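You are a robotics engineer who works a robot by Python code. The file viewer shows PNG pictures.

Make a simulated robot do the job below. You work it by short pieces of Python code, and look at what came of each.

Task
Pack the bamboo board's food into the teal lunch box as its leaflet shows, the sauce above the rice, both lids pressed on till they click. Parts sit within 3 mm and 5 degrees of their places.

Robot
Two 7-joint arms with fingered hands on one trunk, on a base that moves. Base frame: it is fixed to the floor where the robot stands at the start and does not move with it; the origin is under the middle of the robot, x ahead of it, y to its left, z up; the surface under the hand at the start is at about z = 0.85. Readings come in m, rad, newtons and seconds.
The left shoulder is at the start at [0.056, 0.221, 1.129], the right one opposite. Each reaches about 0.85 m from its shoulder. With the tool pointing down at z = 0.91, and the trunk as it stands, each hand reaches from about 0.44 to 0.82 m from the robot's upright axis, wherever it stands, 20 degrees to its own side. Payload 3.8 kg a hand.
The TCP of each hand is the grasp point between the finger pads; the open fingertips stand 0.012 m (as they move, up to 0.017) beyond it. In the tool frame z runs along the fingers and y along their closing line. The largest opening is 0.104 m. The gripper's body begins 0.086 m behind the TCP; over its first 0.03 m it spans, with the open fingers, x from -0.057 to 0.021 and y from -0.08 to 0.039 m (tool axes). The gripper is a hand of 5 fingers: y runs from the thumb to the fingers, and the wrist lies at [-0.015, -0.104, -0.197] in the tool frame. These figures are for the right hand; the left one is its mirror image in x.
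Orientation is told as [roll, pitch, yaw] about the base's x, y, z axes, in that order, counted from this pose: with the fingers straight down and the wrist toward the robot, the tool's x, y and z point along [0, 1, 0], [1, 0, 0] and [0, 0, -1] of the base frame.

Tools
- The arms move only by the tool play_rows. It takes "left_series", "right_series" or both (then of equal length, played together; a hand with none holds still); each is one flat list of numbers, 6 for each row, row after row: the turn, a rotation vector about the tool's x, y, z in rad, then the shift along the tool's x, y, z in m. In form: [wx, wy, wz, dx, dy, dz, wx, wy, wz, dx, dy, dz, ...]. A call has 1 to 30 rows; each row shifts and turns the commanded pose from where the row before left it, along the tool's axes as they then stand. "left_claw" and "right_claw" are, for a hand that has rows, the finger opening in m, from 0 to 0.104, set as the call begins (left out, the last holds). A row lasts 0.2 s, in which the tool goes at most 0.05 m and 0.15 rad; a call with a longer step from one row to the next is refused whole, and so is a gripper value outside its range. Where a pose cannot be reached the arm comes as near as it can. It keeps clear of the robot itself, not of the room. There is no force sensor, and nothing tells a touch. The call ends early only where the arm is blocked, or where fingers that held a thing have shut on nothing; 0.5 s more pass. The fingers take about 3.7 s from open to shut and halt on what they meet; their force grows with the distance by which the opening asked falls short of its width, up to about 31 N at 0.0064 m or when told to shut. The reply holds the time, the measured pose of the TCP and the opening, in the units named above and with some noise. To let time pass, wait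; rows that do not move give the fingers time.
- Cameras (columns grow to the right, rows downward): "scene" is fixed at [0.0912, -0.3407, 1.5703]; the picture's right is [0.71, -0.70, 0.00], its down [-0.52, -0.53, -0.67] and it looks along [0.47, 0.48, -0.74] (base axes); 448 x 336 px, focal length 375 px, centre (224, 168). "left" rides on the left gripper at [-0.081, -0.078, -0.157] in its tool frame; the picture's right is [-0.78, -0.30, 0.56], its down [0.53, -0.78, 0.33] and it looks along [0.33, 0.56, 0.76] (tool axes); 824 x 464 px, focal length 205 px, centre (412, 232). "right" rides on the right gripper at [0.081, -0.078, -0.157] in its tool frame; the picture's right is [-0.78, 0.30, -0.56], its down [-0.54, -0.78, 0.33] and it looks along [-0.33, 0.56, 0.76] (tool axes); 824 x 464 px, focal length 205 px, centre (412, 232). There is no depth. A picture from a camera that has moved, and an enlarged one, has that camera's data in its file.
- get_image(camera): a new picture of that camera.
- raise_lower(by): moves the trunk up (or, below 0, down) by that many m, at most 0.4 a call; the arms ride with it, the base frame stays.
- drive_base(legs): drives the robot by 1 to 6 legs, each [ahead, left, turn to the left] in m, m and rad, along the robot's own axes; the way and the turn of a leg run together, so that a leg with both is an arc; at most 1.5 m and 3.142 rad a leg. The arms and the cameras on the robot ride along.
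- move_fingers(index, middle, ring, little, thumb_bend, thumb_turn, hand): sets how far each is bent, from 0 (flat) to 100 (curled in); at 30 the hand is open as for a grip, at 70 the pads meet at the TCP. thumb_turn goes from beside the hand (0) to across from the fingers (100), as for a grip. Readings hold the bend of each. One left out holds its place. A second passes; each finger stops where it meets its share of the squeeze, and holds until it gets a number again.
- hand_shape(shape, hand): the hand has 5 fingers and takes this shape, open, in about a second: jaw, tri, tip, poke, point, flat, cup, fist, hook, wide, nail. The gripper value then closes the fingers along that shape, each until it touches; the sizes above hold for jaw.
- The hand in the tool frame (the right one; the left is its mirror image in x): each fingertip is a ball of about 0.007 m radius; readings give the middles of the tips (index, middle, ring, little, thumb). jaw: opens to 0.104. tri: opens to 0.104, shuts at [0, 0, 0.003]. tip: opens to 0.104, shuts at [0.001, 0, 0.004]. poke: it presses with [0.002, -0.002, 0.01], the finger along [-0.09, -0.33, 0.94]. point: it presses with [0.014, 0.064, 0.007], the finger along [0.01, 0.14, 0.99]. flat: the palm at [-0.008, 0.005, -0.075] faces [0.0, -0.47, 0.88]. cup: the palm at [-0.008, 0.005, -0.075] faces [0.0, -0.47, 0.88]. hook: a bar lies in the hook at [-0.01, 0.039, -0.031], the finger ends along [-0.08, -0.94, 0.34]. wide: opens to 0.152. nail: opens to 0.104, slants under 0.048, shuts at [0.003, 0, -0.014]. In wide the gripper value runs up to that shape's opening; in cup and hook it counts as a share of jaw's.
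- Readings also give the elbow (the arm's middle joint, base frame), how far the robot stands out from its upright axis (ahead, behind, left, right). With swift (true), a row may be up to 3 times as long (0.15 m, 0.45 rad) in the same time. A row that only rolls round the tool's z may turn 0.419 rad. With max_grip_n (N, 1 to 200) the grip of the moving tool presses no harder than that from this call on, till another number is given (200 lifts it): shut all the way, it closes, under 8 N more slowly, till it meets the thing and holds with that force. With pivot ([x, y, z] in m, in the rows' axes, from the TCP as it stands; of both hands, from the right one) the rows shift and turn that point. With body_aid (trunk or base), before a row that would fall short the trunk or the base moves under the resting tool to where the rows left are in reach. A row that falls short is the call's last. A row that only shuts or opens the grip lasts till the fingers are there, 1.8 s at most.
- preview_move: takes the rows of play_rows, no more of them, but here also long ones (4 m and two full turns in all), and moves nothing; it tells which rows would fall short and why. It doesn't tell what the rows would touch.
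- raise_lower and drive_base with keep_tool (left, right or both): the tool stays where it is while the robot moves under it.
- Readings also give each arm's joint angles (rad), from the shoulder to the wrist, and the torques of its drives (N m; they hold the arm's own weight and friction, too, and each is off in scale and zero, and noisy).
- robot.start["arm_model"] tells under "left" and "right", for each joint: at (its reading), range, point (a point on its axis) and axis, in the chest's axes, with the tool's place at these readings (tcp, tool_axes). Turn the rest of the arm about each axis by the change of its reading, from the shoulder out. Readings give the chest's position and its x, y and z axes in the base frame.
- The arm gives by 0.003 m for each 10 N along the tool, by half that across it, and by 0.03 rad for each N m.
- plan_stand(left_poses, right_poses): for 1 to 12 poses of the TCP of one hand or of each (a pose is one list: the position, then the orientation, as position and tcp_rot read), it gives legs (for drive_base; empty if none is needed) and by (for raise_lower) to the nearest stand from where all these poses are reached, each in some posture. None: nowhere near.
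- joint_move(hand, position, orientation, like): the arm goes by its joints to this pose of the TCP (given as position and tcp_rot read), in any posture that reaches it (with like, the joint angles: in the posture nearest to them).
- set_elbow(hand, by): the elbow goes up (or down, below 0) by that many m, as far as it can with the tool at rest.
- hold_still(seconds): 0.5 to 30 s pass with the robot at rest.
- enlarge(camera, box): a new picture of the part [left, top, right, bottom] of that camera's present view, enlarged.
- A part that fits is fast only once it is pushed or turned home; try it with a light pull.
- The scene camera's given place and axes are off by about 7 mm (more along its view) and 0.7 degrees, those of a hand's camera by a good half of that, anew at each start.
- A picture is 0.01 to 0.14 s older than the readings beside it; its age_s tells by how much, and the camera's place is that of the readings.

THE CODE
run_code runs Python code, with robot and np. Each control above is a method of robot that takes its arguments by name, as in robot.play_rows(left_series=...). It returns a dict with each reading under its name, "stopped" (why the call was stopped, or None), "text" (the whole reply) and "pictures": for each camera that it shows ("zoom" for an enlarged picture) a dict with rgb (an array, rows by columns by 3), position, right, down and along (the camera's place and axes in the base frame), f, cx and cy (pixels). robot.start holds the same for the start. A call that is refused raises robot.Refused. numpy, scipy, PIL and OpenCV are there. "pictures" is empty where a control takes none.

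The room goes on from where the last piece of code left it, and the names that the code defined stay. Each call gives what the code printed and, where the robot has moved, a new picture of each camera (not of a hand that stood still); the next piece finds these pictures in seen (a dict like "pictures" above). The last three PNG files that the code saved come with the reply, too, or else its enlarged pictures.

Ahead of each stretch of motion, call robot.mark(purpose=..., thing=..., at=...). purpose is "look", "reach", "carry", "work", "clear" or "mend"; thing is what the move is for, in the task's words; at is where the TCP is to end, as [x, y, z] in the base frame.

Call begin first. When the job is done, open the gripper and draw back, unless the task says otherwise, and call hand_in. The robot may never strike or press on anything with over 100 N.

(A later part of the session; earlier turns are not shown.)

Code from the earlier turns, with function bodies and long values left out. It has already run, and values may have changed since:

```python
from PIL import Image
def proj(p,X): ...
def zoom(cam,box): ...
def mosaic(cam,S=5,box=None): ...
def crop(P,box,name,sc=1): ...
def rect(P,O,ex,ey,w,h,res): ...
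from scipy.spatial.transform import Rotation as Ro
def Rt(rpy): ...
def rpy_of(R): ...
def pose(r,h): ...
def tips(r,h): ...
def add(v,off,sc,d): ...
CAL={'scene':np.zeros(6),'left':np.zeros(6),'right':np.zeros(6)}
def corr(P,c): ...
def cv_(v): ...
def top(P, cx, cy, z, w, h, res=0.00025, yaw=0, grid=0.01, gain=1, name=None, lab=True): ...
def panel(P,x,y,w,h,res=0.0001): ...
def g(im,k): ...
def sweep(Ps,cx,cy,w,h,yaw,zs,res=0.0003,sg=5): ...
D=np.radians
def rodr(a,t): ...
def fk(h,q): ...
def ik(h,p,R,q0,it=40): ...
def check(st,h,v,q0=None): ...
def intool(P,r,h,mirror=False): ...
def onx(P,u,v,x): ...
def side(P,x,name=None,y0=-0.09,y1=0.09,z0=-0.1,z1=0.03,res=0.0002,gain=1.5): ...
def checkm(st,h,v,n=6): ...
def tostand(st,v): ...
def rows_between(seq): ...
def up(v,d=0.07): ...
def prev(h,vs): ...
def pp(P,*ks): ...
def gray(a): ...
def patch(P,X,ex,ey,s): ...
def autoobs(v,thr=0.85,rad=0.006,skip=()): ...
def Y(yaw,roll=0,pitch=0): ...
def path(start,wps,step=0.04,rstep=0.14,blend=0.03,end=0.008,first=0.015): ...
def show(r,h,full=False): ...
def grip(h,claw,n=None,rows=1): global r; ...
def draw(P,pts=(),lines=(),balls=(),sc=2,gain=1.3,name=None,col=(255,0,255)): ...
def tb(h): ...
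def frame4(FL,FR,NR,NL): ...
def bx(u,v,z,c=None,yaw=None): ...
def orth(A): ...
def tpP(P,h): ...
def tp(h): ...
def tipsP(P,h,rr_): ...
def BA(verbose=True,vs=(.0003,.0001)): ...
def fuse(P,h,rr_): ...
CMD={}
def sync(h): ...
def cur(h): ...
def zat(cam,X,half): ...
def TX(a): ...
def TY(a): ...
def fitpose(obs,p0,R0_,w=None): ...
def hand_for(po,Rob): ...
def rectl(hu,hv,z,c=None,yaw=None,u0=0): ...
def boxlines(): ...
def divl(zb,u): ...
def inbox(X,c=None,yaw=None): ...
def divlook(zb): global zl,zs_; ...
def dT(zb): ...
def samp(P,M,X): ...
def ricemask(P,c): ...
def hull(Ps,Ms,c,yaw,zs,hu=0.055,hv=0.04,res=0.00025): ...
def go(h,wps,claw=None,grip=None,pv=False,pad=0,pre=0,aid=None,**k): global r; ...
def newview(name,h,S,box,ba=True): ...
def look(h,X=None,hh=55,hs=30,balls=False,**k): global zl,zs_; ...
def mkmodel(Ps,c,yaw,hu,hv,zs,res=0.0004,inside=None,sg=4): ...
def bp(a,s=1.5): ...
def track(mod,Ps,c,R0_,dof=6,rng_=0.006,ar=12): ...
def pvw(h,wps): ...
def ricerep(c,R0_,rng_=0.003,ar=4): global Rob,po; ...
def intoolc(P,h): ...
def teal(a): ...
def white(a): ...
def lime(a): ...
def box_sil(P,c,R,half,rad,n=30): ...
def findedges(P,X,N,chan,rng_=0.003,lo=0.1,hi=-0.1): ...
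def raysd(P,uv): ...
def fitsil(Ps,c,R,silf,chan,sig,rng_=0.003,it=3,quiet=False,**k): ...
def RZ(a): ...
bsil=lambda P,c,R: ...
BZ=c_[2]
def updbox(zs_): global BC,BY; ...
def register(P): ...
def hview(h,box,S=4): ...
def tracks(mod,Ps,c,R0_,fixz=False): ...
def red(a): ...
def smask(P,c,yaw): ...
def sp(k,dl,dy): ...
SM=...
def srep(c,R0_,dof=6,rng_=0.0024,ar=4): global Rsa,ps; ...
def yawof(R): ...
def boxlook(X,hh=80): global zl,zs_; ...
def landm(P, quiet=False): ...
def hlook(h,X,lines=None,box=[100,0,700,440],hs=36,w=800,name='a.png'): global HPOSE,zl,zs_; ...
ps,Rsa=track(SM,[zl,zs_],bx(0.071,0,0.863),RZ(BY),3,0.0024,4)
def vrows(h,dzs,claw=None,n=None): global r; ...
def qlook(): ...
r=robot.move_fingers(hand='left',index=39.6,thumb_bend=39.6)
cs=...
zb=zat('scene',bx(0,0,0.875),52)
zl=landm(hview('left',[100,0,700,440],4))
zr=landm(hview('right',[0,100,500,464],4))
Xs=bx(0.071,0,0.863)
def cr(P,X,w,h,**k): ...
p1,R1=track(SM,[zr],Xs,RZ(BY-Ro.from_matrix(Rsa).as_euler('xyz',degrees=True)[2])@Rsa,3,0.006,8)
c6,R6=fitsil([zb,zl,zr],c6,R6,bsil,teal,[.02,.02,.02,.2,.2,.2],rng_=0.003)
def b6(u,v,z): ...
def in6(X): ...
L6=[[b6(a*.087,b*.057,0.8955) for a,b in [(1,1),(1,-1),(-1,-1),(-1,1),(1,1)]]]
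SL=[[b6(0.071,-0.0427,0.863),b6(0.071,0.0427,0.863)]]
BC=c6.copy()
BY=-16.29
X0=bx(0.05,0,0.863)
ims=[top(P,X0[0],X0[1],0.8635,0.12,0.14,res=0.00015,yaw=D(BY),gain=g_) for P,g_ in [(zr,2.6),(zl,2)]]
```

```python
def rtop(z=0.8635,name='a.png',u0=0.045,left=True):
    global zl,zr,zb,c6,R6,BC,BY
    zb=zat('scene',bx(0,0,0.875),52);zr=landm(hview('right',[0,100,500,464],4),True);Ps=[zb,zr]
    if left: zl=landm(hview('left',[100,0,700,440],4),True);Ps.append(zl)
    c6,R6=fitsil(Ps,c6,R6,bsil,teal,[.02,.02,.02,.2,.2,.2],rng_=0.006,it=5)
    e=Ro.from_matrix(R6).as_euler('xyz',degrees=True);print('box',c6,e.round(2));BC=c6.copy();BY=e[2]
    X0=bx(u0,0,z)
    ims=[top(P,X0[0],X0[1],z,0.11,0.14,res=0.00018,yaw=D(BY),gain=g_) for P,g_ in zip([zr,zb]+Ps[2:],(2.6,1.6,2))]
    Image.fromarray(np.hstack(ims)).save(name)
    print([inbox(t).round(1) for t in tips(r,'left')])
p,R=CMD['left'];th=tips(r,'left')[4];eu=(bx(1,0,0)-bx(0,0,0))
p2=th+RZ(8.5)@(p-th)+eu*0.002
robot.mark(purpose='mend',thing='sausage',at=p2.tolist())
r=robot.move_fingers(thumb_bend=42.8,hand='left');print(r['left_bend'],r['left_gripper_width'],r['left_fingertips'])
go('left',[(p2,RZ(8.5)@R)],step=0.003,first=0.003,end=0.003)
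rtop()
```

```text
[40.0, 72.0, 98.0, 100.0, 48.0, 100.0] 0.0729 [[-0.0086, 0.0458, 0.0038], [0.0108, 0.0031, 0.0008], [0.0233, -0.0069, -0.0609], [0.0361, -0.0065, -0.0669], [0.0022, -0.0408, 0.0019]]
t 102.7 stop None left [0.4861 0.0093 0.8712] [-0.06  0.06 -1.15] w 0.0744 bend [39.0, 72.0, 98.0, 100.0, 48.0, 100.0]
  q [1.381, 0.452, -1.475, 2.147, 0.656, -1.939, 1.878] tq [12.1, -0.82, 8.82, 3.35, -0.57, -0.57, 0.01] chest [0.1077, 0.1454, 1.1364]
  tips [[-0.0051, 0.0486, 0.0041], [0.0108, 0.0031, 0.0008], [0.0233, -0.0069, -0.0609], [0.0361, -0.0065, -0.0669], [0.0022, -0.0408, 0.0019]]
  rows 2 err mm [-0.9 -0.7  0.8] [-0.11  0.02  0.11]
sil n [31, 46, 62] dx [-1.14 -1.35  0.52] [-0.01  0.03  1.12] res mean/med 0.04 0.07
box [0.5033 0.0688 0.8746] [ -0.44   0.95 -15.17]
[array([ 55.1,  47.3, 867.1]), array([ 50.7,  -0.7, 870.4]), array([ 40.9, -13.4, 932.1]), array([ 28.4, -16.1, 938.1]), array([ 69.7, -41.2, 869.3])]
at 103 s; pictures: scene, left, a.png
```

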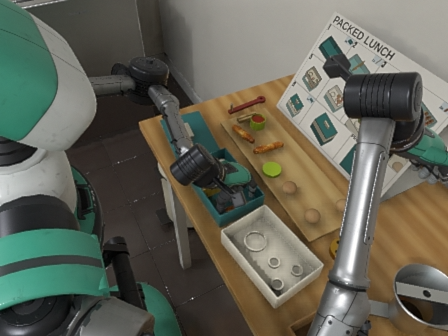

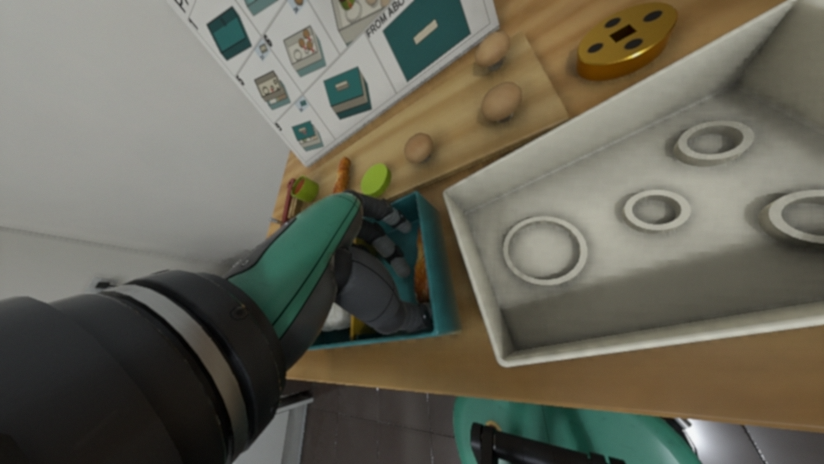

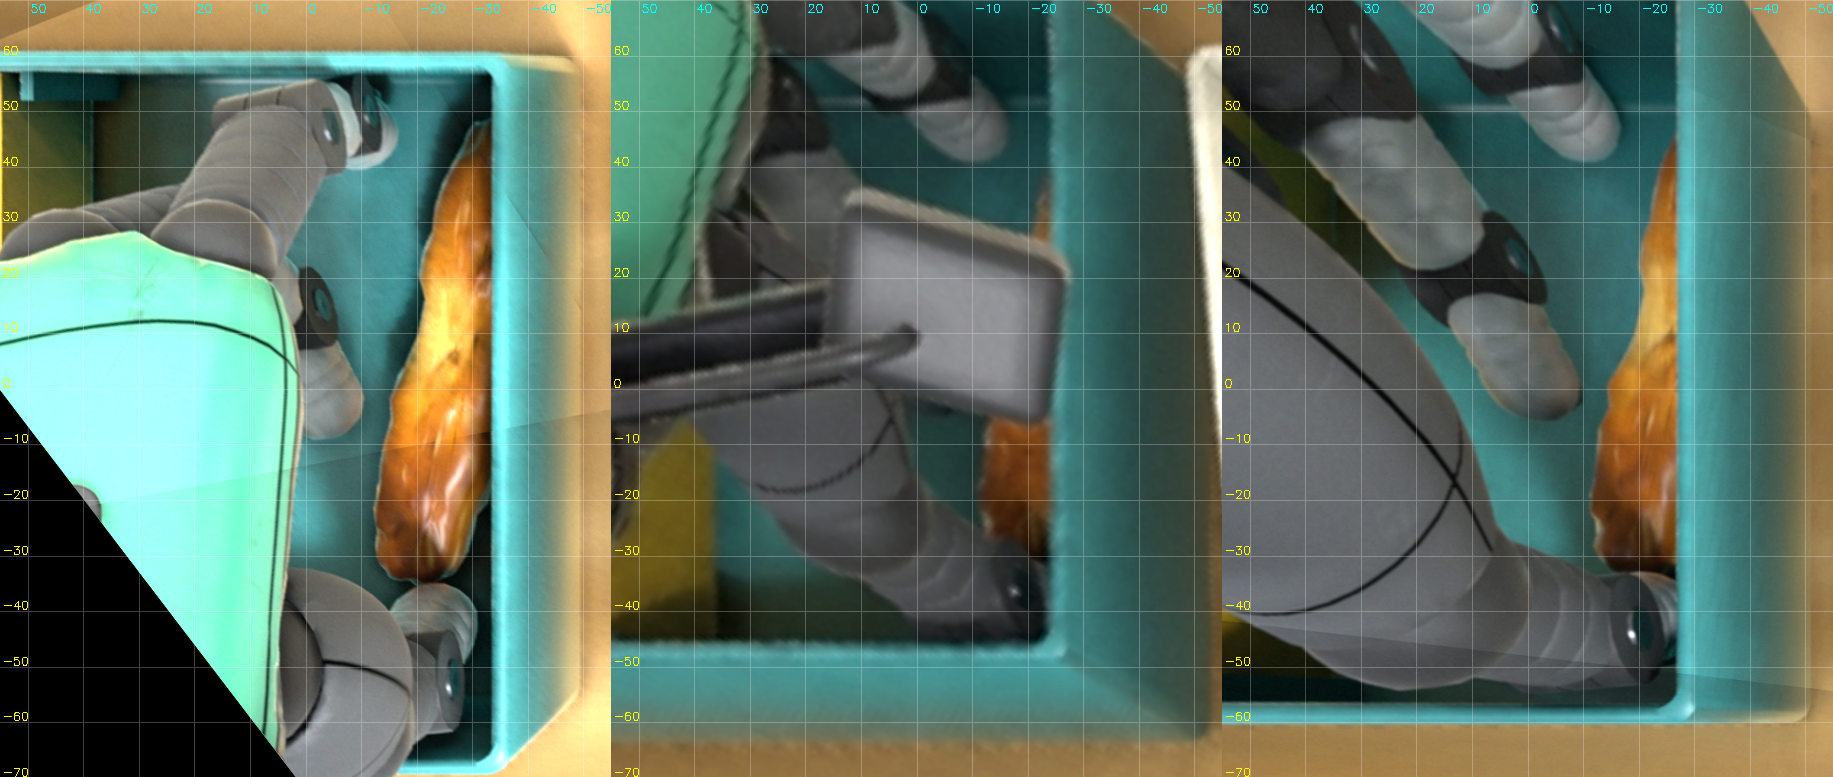

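```python
def atf(X,R,h='left',i=0): return (np.array(X)-R@np.array(r[h+'_fingertips'][i]),R)
p,R=CMD['left'];e=cur('left')[0]-p;print(e)
ph,Rh=tpP(corr(zl,-CAL['left']),'left');print('vision-cmd',(ph-p)*1000)
OFF=ph-p
Rn=RZ(-29.5)@R
w=[atf(bx(0.056,0.0475,0.885)-OFF,R),atf(bx(0.070,0.0478,0.886)-OFF,RZ(-14)@R),atf(bx(0.0785,0.0485,0.884)-OFF,Rn)]
robot.mark(purpose='mend',thing='sausage',at=w[-1][0].tolist())
go('left',w,step=0.012,blend=0.005,first=0.008,end=0.005)
rtop();ph,Rh=tpP(corr(zl,-CAL['left']),'left');print('vision-cmd',(ph-CMD['left'][0])*1000,inbox(ph+Rh@np.array(r['left_fingertips'][0])))
```

```text
[-0.0009 -0.0007  0.0008]
vision-cmd [-0.4436 -1.0263  1.1392]
t 105.0 stop None left [0.4905 0.0117 0.8857] [ -0.23   0.17 -30.54] w 0.0745 bend [39.0, 72.0, 98.0, 100.0, 48.0, 100.0]
  q [1.532, 0.672, -1.546, 2.267, 0.747, -1.511, 1.459] tq [11.81, -0.55, 8.72, 2.39, -0.75, -0.07, 0.03] chest [0.1082, 0.1453, 1.1359]
  tips [[-0.0057, 0.048, 0.0036], [0.0108, 0.0031, 0.0008], [0.0233, -0.0069, -0.0609], [0.0361, -0.0065, -0.0669], [0.0022, -0.0408, 0.0019]]
  rows 6 err mm [-0.1  0.7 -1.3] [-0.06  0.23  0.11]
sil n [23, 51, 15] dx [ 0.45  0.16 -0.95] [-0.33 -0.8  -0.27] res mean/med 0.14 0.19
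box [0.5038 0.0689 0.8737] [ -0.54   0.09 -15.44]
[array([ 76.7,  47.3, 882. ]), array([ 49.1,   8.2, 884.8]), array([ 34.2,   2.1, 946.5]), array([ 22. ,   5.8, 952.5]), array([ 46. , -36.4, 883.9])]
vision-cmd [ 0.4145 -0.0047 -1.28  ] [ 77.7262  48.3071 881.9983]
at 105 s; pictures: scene, left, a.png
```

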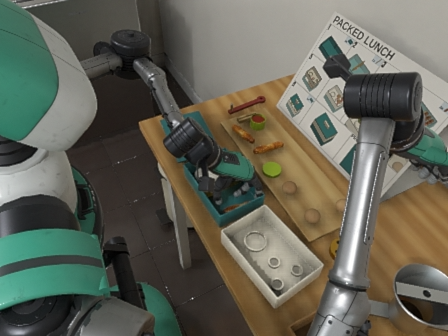

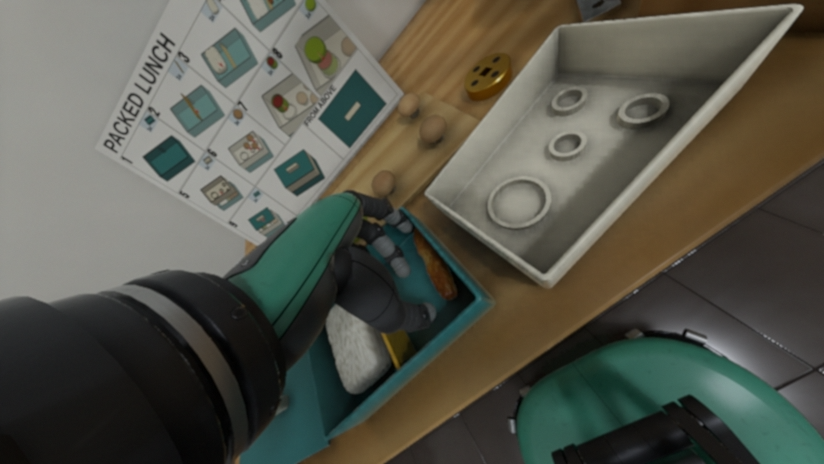

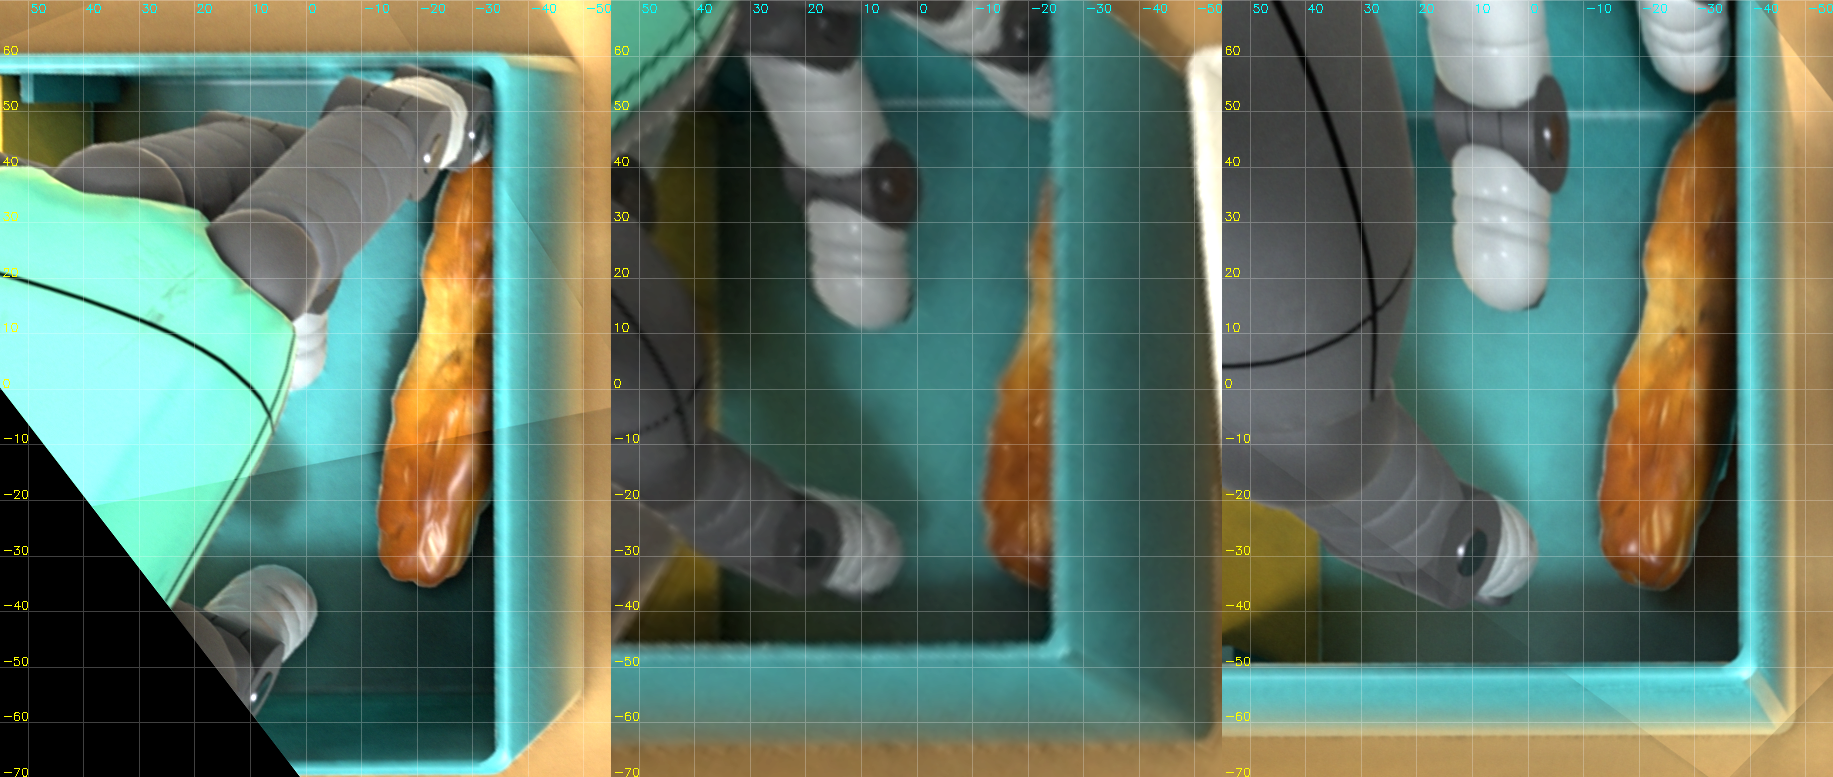

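```python
def dv(u,v,z=0): return (bx(u*1e-3,v*1e-3,z*1e-3)-bx(0,0,0))
def rel(h,ds,**k):
    p,R=CMD[h];go(h,[(p+dv(*d),R) for d in np.cumsum(np.array(ds,float),0)],**k)
def vis(h='left'):
    ph,Rh=tpP(corr(zl,-CAL[h]),h);print('vision-cmd',((ph-CMD[h][0])*1000).round(1),[inbox(ph+Rh@np.array(r[h+'_fingertips'][i])).round(1) for i in (0,1,4)]);return ph,Rh
robot.mark(purpose='mend',thing='sausage',at=(CMD['left'][0]+dv(-1,-3.5,-8.5)).tolist())
rel('left',[(1.2,0.8,-8),(-2.2,-4.3,-0.5)],step=0.003,blend=0.001,first=0.004,end=0.002)
rtop();vis();draw(zat('left',tips(r,'left')[0],45),sc=1.6,gain=2.2,name='b.png');
```

```text
t 106.4 stop None left [0.4871 0.0122 0.8755] [ -0.23   0.06 -30.54] w 0.073 bend [40.0, 72.0, 98.0, 100.0, 48.0, 100.0]
  q [1.513, 0.674, -1.562, 2.276, 0.716, -1.51, 1.473] tq [11.59, -0.42, 8.29, 2.83, -0.61, -0.14, 0.03] chest [0.1082, 0.1453, 1.1359]
  tips [[-0.0068, 0.0456, 0.0027], [0.0108, 0.0031, 0.0008], [0.0233, -0.0069, -0.0609], [0.0361, -0.0065, -0.0669], [0.0022, -0.0408, 0.0019]]
  rows 5 err mm [-0.8  0.  -2.5] [-0.15  0.16  0.13]
sil n [23, 52, 15] dx [-0.08  0.02 -0.1 ] [ 0.1   0.43 -0.08] res mean/med 0.13 0.2
box [0.5037 0.069  0.8736] [ -0.56   0.52 -15.53]
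[array([ 77.5,  41.5, 872.8]), array([ 49.5,   5. , 874.7]), array([ 34.6,  -1.3, 936.3]), array([ 22.3,   2.4, 942.3]), array([ 46.5, -39.7, 873.6])]
vision-cmd [-0.5 -0.5 -2. ] [array([ 77.8,  41.7, 873.8]), array([ 49.8,   5.2, 875.7]), array([ 46.6, -39.4, 874.6])]
at 106 s; pictures: scene, left, a.png, b.png
```

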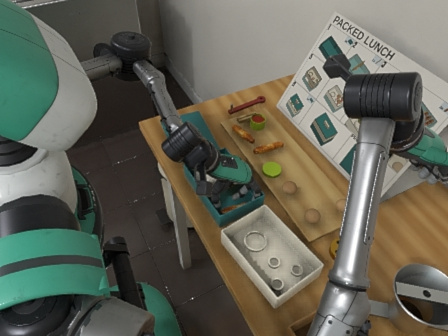

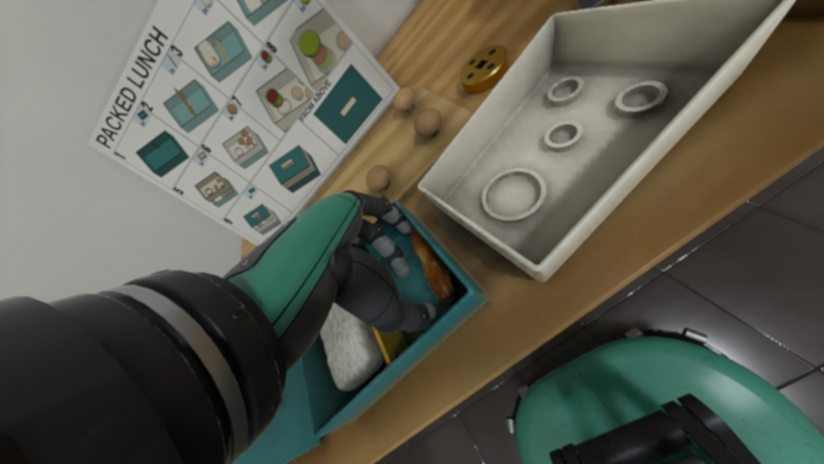

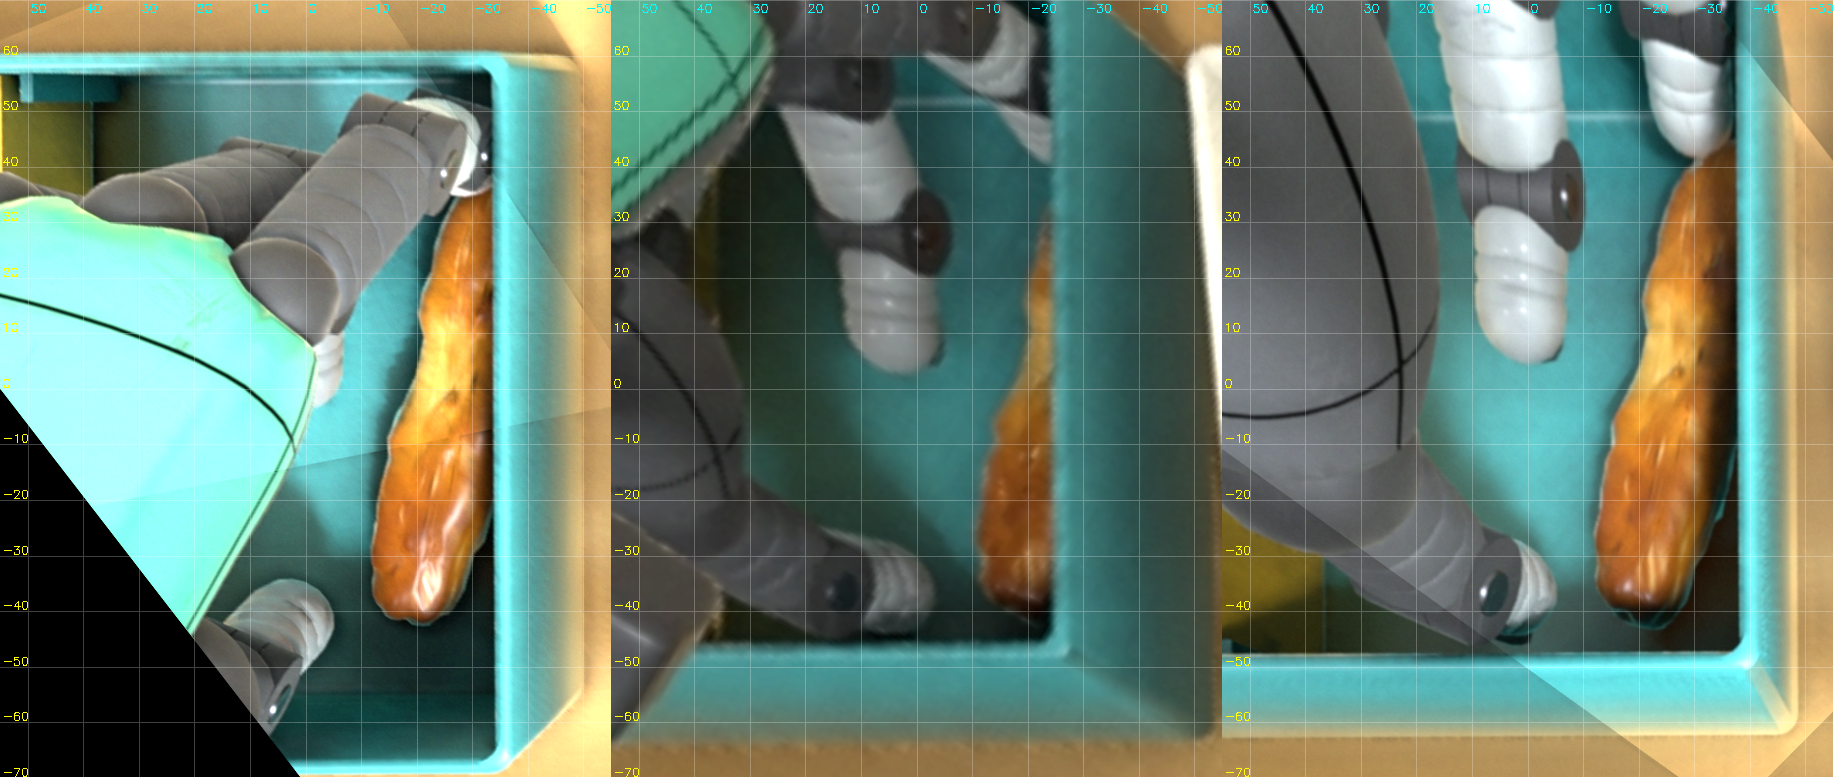

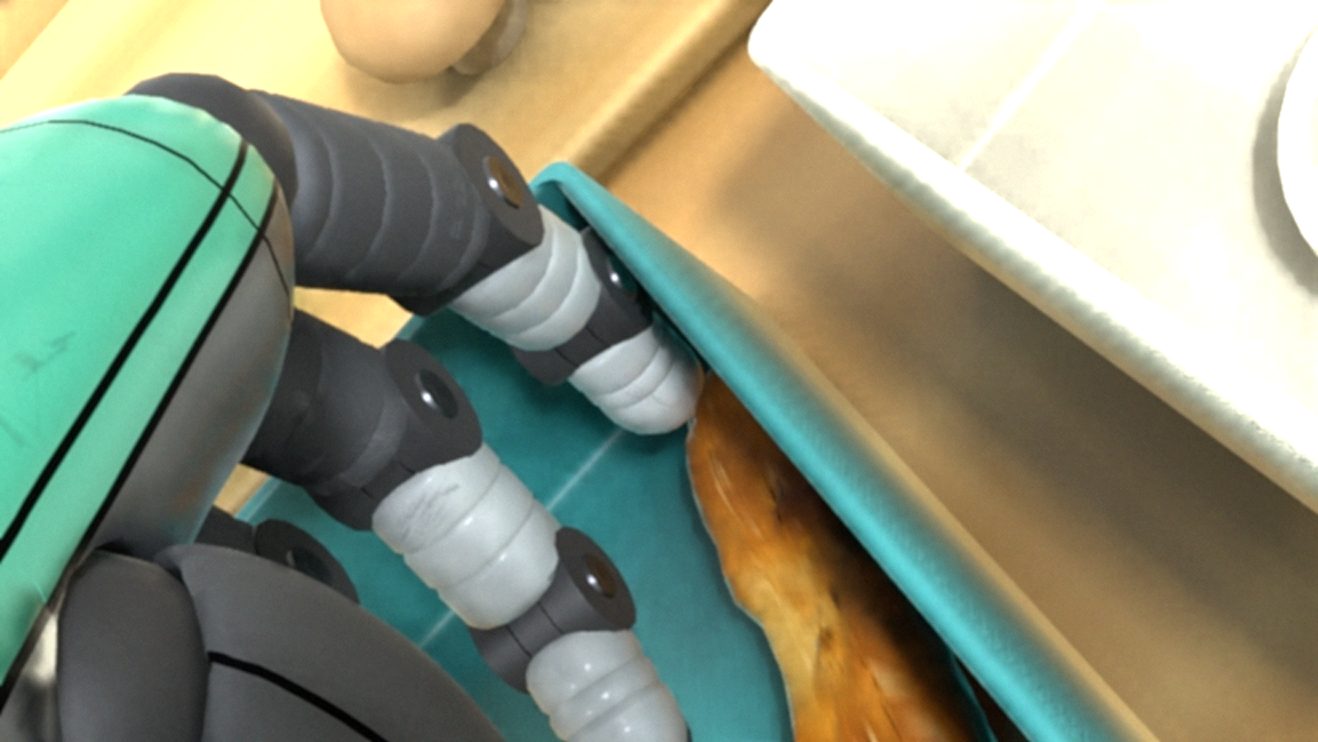

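```python
robot.mark(purpose='mend',thing='sausage',at=(CMD['left'][0]+dv(-6,-1,-0.3)).tolist())
rel('left',[(-6,-1,-0.3)],step=0.002,blend=0.001,first=0.002,end=0.002)
rtop();vis();
```

```text
t 107.7 stop None left [0.4879 0.0175 0.8778] [ -0.23   0.17 -30.54] w 0.0738 bend [39.0, 72.0, 98.0, 100.0, 48.0, 100.0]
  q [1.513, 0.693, -1.56, 2.29, 0.719, -1.506, 1.468] tq [11.67, 0.61, 8.26, 3.27, -0.8, -0.09, 0.0] chest [0.1082, 0.1454, 1.1359]
  tips [[-0.0055, 0.0462, 0.0038], [0.0108, 0.0031, 0.0008], [0.0233, -0.0069, -0.0609], [0.0361, -0.0065, -0.0669], [0.0022, -0.0408, 0.0019]]
  rows 4 err mm [-0.5 -1.4 -0.7] [-0.12  0.18  0.16]
sil n [24, 52, 30] dx [-0.    0.25  0.57] [0.37 0.06 0.04] res mean/med 0.1 0.19
box [0.5037 0.0692 0.8742] [ -0.22   0.68 -15.48]
[array([ 71.4,  41.7, 873.9]), array([ 44.4,   4.4, 876.9]), array([ 29.6,  -1.8, 938.6]), array([ 17.3,   1.9, 944.6]), array([ 41.3, -40.3, 876. ])]
vision-cmd [-0.4 -1.7 -0.8] [array([ 72.1,  42. , 873.6]), array([ 45.1,   4.7, 876.5]), array([ 41.9, -39.9, 875.5])]
at 108 s; pictures: scene, left, a.png
```

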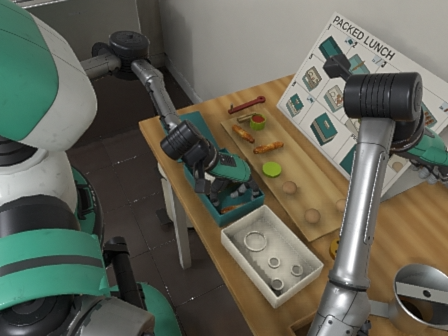

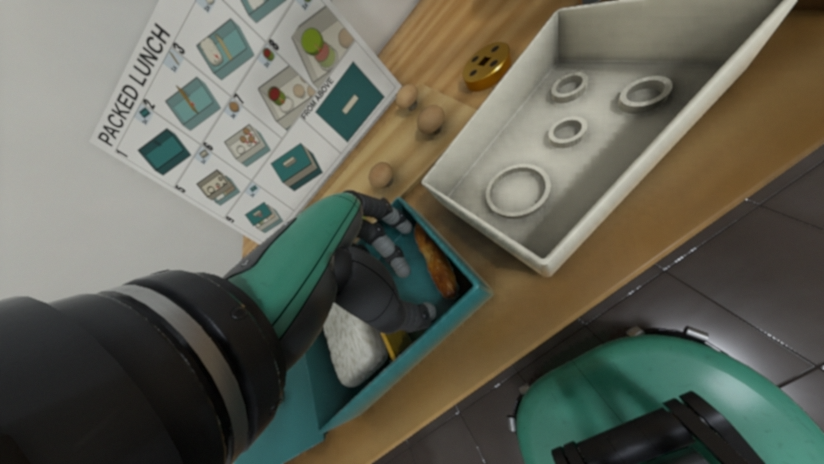

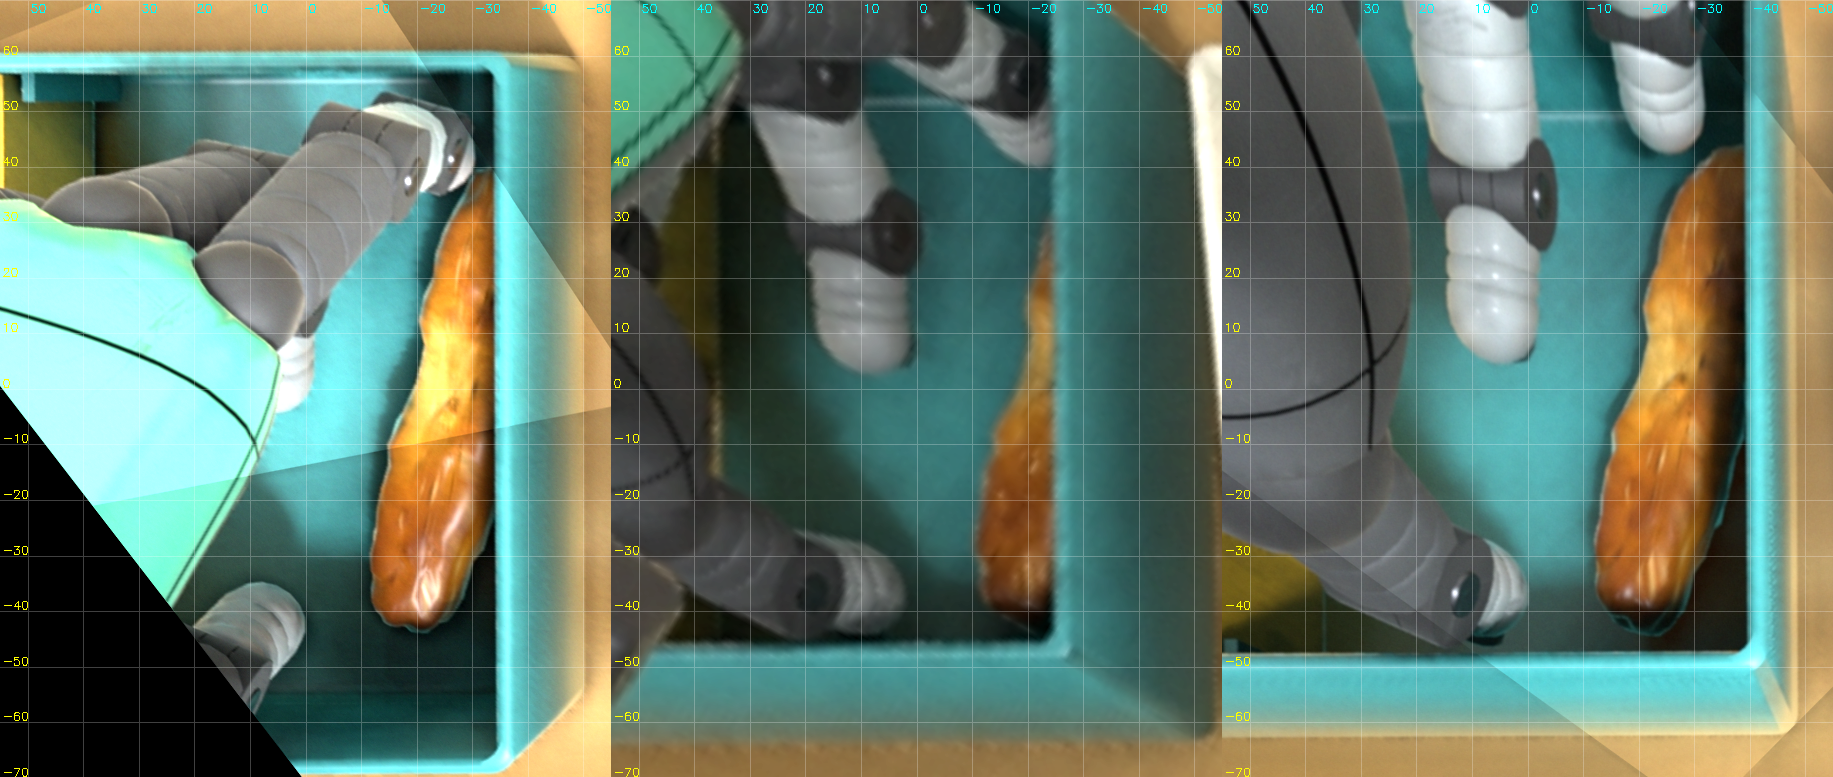

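```python
robot.mark(purpose='mend',thing='sausage',at=(CMD['left'][0]+dv(6.5,6,-7.5)).tolist())
rel('left',[(1.5,5.6,0),(5,0.3,-2),(0,0,-5)],step=0.004,blend=0.002,first=0.004,end=0.002,grip=1)
rtop();vis();draw(zat('left',tips(r,'left')[0],45),sc=1.6,gain=2.2,name='b.png');
```

```text
t 109.0 stop None left [0.492  0.0103 0.8696] [ -0.23   0.06 -30.65] w 0.0724 bend [40.0, 72.0, 98.0, 100.0, 48.0, 100.0]
  q [1.499, 0.668, -1.567, 2.25, 0.7, -1.491, 1.461] tq [12.11, 0.79, 8.2, 2.86, -0.92, -0.08, -0.02] chest [0.108, 0.1454, 1.1359]
  tips [[-0.0061, 0.0459, 0.0044], [0.0108, 0.0031, 0.0008], [0.0233, -0.0069, -0.0609], [0.0361, -0.0065, -0.0669], [0.0022, -0.0408, 0.0019]]
  rows 5 err mm [-0.1 -0.8 -1.4] [-0.15  0.16  0.06]
sil n [26, 51, 11] dx [ 0.69 -0.42 -0.57] [-0.36  0.03  0.38] res mean/med 0.15 0.15
box [0.5044 0.0688 0.8736] [ -0.57   0.62 -15.11]
[array([ 77.9,  45.8, 865.2]), array([ 50.1,   9.2, 868.8]), array([ 35.2,   3. , 930.4]), array([ 22.9,   6.8, 936.4]), array([ 46.7, -35.5, 867.7])]
vision-cmd [ 0.3 -1.4 -1.2] [array([ 78.8,  46.8, 865.5]), array([ 51. ,  10.1, 869.1]), array([ 47.5, -34.5, 868. ])]
at 109 s; pictures: scene, left, a.png, b.png
```

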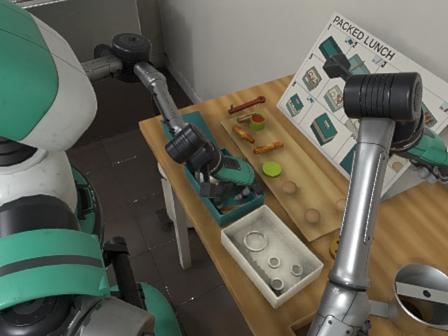

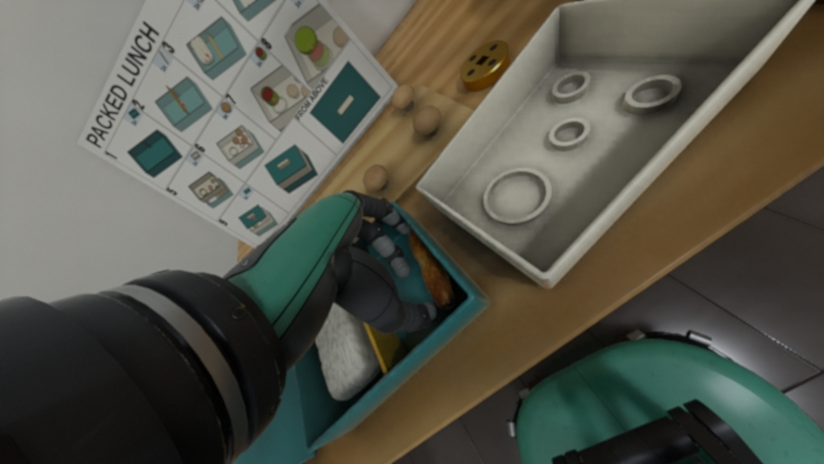

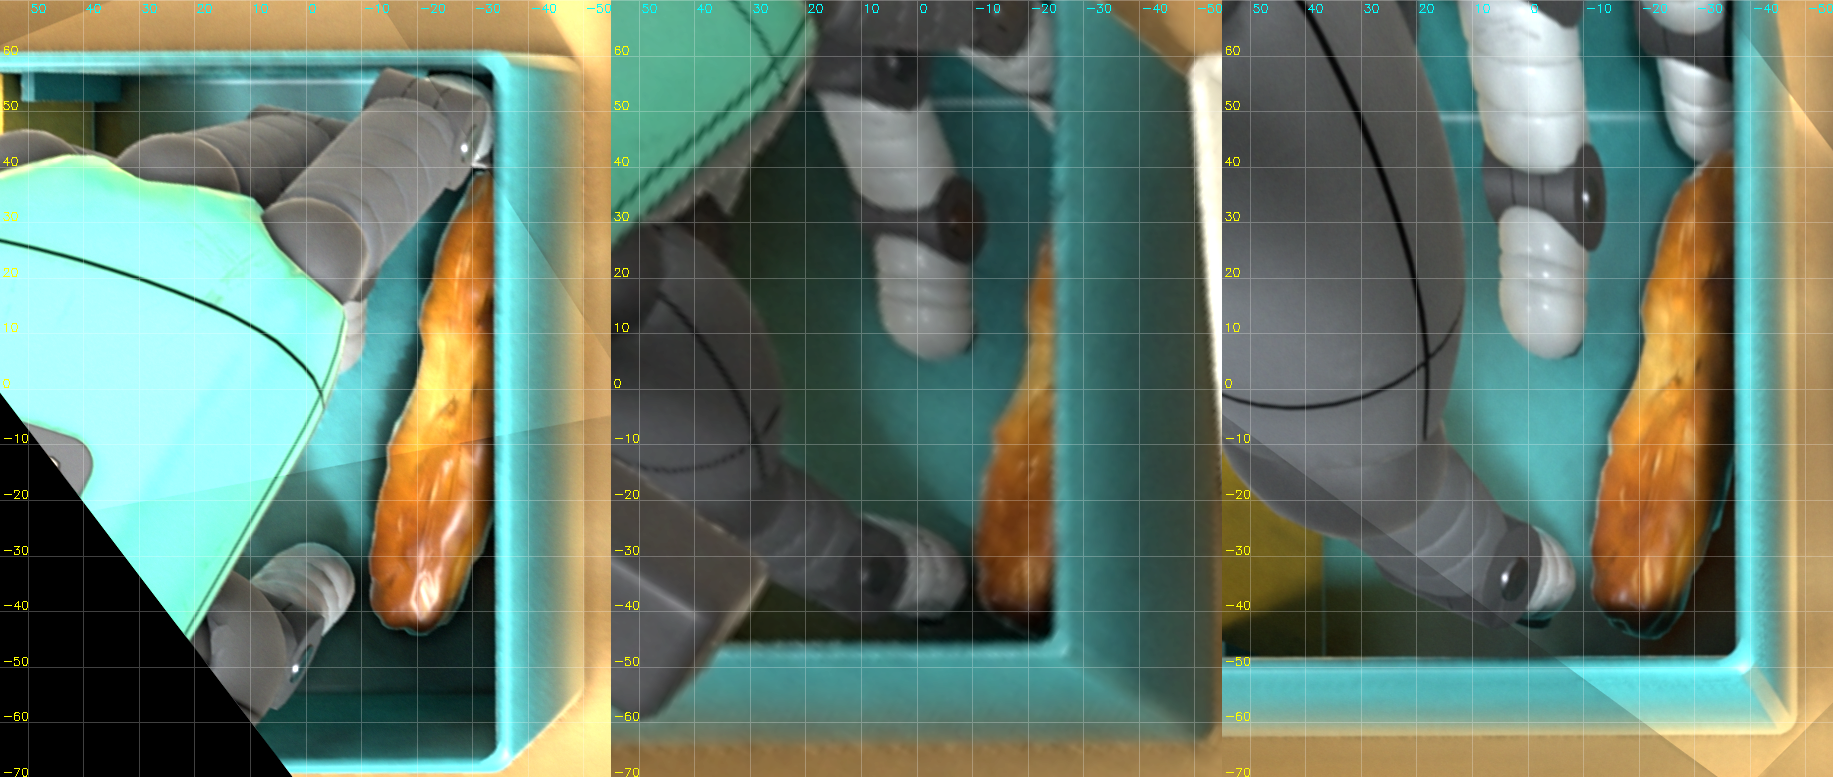

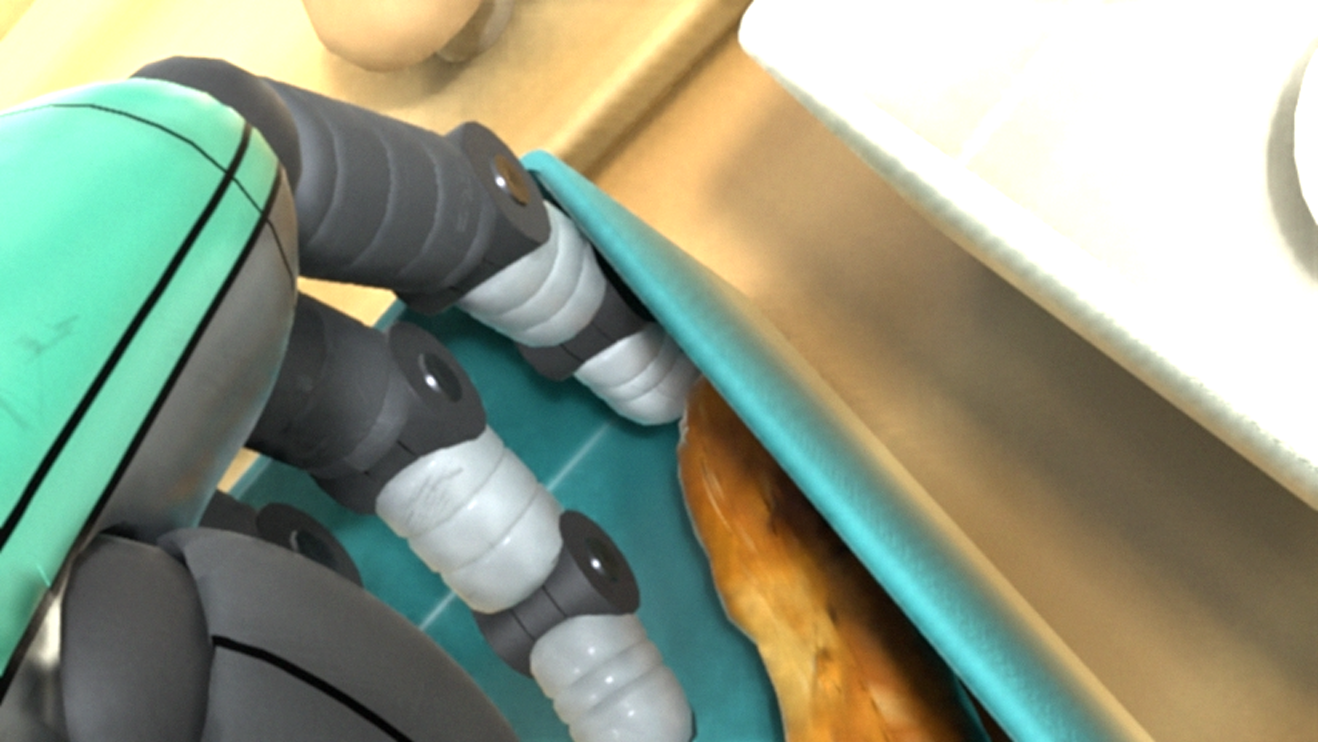

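```python
robot.mark(purpose='mend',thing='sausage',at=(CMD['left'][0]+dv(-7,-6,0)).tolist())
rel('left',[(-0.5,-1.5,0),(-6.5,-4,-0.5)],step=0.0025,blend=0.001,first=0.002,end=0.002)
rtop();vis();
```

```text
t 110.3 stop None left [0.4887 0.0181 0.8691] [ -0.23   0.06 -30.65] w 0.0727 bend [40.0, 72.0, 98.0, 100.0, 48.0, 100.0]
  q [1.494, 0.695, -1.569, 2.285, 0.693, -1.496, 1.468] tq [11.54, 0.33, 8.44, 3.05, -0.81, -0.23, 0.08] chest [0.1082, 0.1454, 1.1359]
  tips [[-0.005, 0.0467, 0.0033], [0.0108, 0.0031, 0.0008], [0.0233, -0.0069, -0.0609], [0.0361, -0.0065, -0.0669], [0.0022, -0.0408, 0.0019]]
  rows 5 err mm [-0.8 -0.6 -1. ] [-0.11  0.15  0.11]
sil n [29, 54, 20] dx [ 0.06  0.14 -0.09] [-0.25  0.21 -0.13] res mean/med 0.17 0.22
box [0.5045 0.0689 0.8735] [ -0.87   0.76 -15.24]
[array([ 70.4,  41.8, 865.8]), array([ 43.6,   4. , 868.3]), array([ 28.7,  -2.2, 929.9]), array([ 16.4,   1.6, 935.9]), array([ 40.2, -40.6, 867.2])]
vision-cmd [-0.4 -1.5 -1.1] [array([ 71.2,  41.8, 866.3]), array([ 44.4,   4. , 868.8]), array([ 41. , -40.6, 867.7])]
at 110 s; pictures: scene, left, a.png
```

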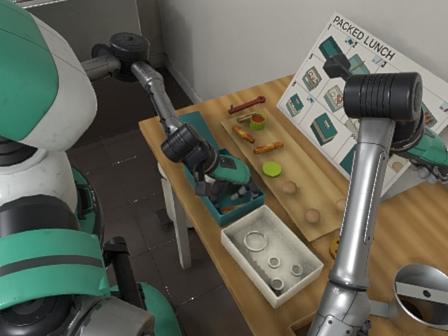

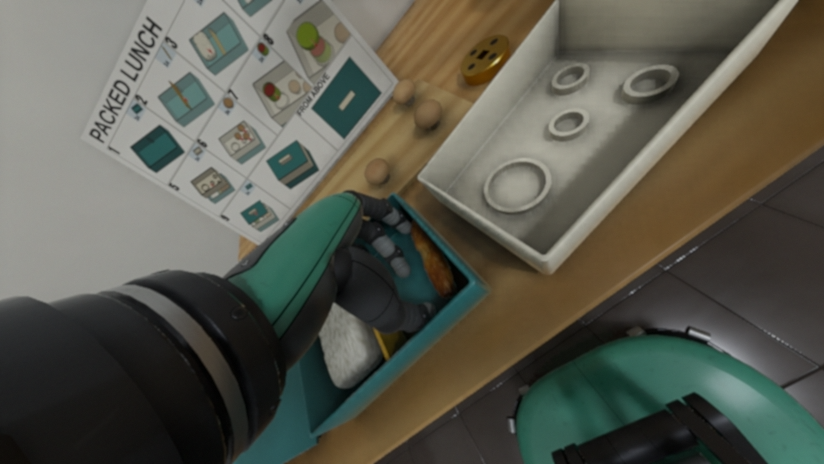

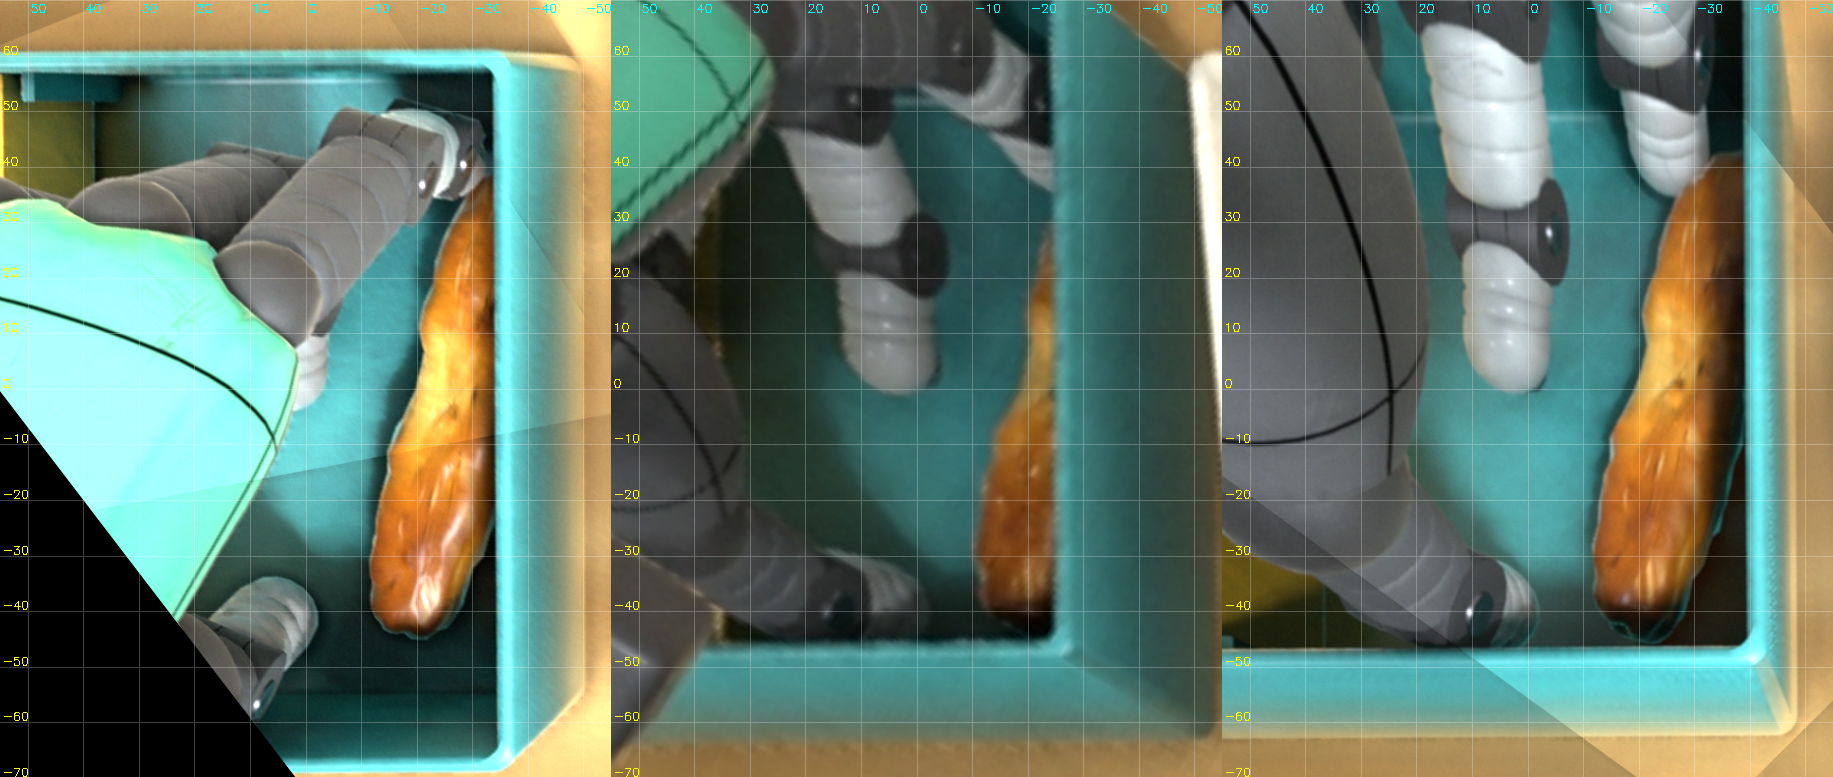

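```python
def two(h,A,B,z,R0=None,idx=(0,4)):
    # index over A, thumb over B (box mm); z = mean tip height
    T=np.array(r[h+'_fingertips']);d=T[idx[0]]-T[idx[1]];m=(T[idx[0]]+T[idx[1]])/2
    a=bx(A[0]*1e-3,A[1]*1e-3,z);b=bx(B[0]*1e-3,B[1]*1e-3,z);dd=Y(0)@d
    yaw=np.arctan2(*(a-b)[[1,0]])-np.arctan2(dd[1],dd[0]);R=RZ(np.degrees(yaw))@Y(0)
    return (a+b)/2-R@m,R
OFF=np.array([-0.0003,-0.0012,-0.0011])
p1,R1=two('left',(78.2,36.5),(64.8,-42),0.884)
robot.mark(purpose='mend',thing='sausage',at=p1.tolist())
rel('left',[(-1,0.5,17)],step=0.01,first=0.01,end=0.008)
r=robot.move_fingers(index=45,hand='left');print(r['left_bend'],r['left_gripper_width'],r['left_fingertips'])
p1,R1=two('left',(78.2,36.5),(64.8,-41.5),0.8825)
go('left',[(p1-OFF,R1)],step=0.008,first=0.008,end=0.004)
rtop();vis();draw(zat('left',cur('left')[0],70),sc=1.8,gain=2.2,name='b.png');
```

```text
t 111.3 stop None left [0.4888 0.0165 0.8882] [ -0.23   0.17 -30.54] w 0.0727 bend [40.0, 72.0, 98.0, 100.0, 48.0, 100.0]
  q [1.517, 0.695, -1.531, 2.293, 0.744, -1.522, 1.454] tq [11.97, 0.69, 9.04, 2.74, -0.75, -0.21, -0.01] chest [0.1082, 0.1454, 1.1359]
  tips [[-0.005, 0.0467, 0.0033], [0.0108, 0.0031, 0.0008], [0.0233, -0.0069, -0.0609], [0.0361, -0.0065, -0.0669], [0.0022, -0.0408, 0.0019]]
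  rows 3 err mm [-0.3 -2.7 -0.4] [-0.16  0.23  0.12]
[44.0, 72.0, 98.0, 100.0, 48.0, 100.0] 0.0676 [[-0.0055, 0.0413, 0.0041], [0.0108, 0.0031, 0.0008], [0.0233, -0.0069, -0.0609], [0.0361, -0.0065, -0.0669], [0.0022, -0.0408, 0.0019]]
t 113.6 stop None left [0.4842 0.0021 0.8862] [ -0.11   0.06 -19.88] w 0.0665 bend [45.0, 72.0, 98.0, 100.0, 49.0, 100.0]
  q [1.524, 0.557, -1.539, 2.224, 0.738, -1.684, 1.651] tq [12.16, -0.27, 8.33, 2.3, -0.81, -0.35, 0.05] chest [0.109, 0.1463, 1.1345]
  tips [[-0.0054, 0.0398, 0.0038], [0.0108, 0.0031, 0.0008], [0.0233, -0.0069, -0.0609], [0.0361, -0.0065, -0.0669], [0.0022, -0.0408, 0.0019]]
  rows 4 err mm [ 0.6 -1.5 -0.5] [-0.05  0.11 -0.17]
sil n [20, 51, 19] dx [-0.24 -0.7   0.49] [ 0.22 -0.37  0.24] res mean/med 0.14 0.11
box [0.5042 0.0682 0.874 ] [ -0.55   0.46 -15.  ]
[array([ 77.8,  37. , 882.4]), array([ 58.6,   1.8, 885.4]), array([ 45.1,  -7. , 947.1]), array([ 32.4,  -5.5, 953. ]), array([ 63.4, -42.7, 884.3])]
vision-cmd [ 0.7 -2.  -0.5] [array([ 78.3,  37.5, 882.2]), array([ 59.1,   2.3, 885.2]), array([ 63.9, -42.2, 884.2])]
at 114 s; pictures: scene, left, a.png, b.png
```

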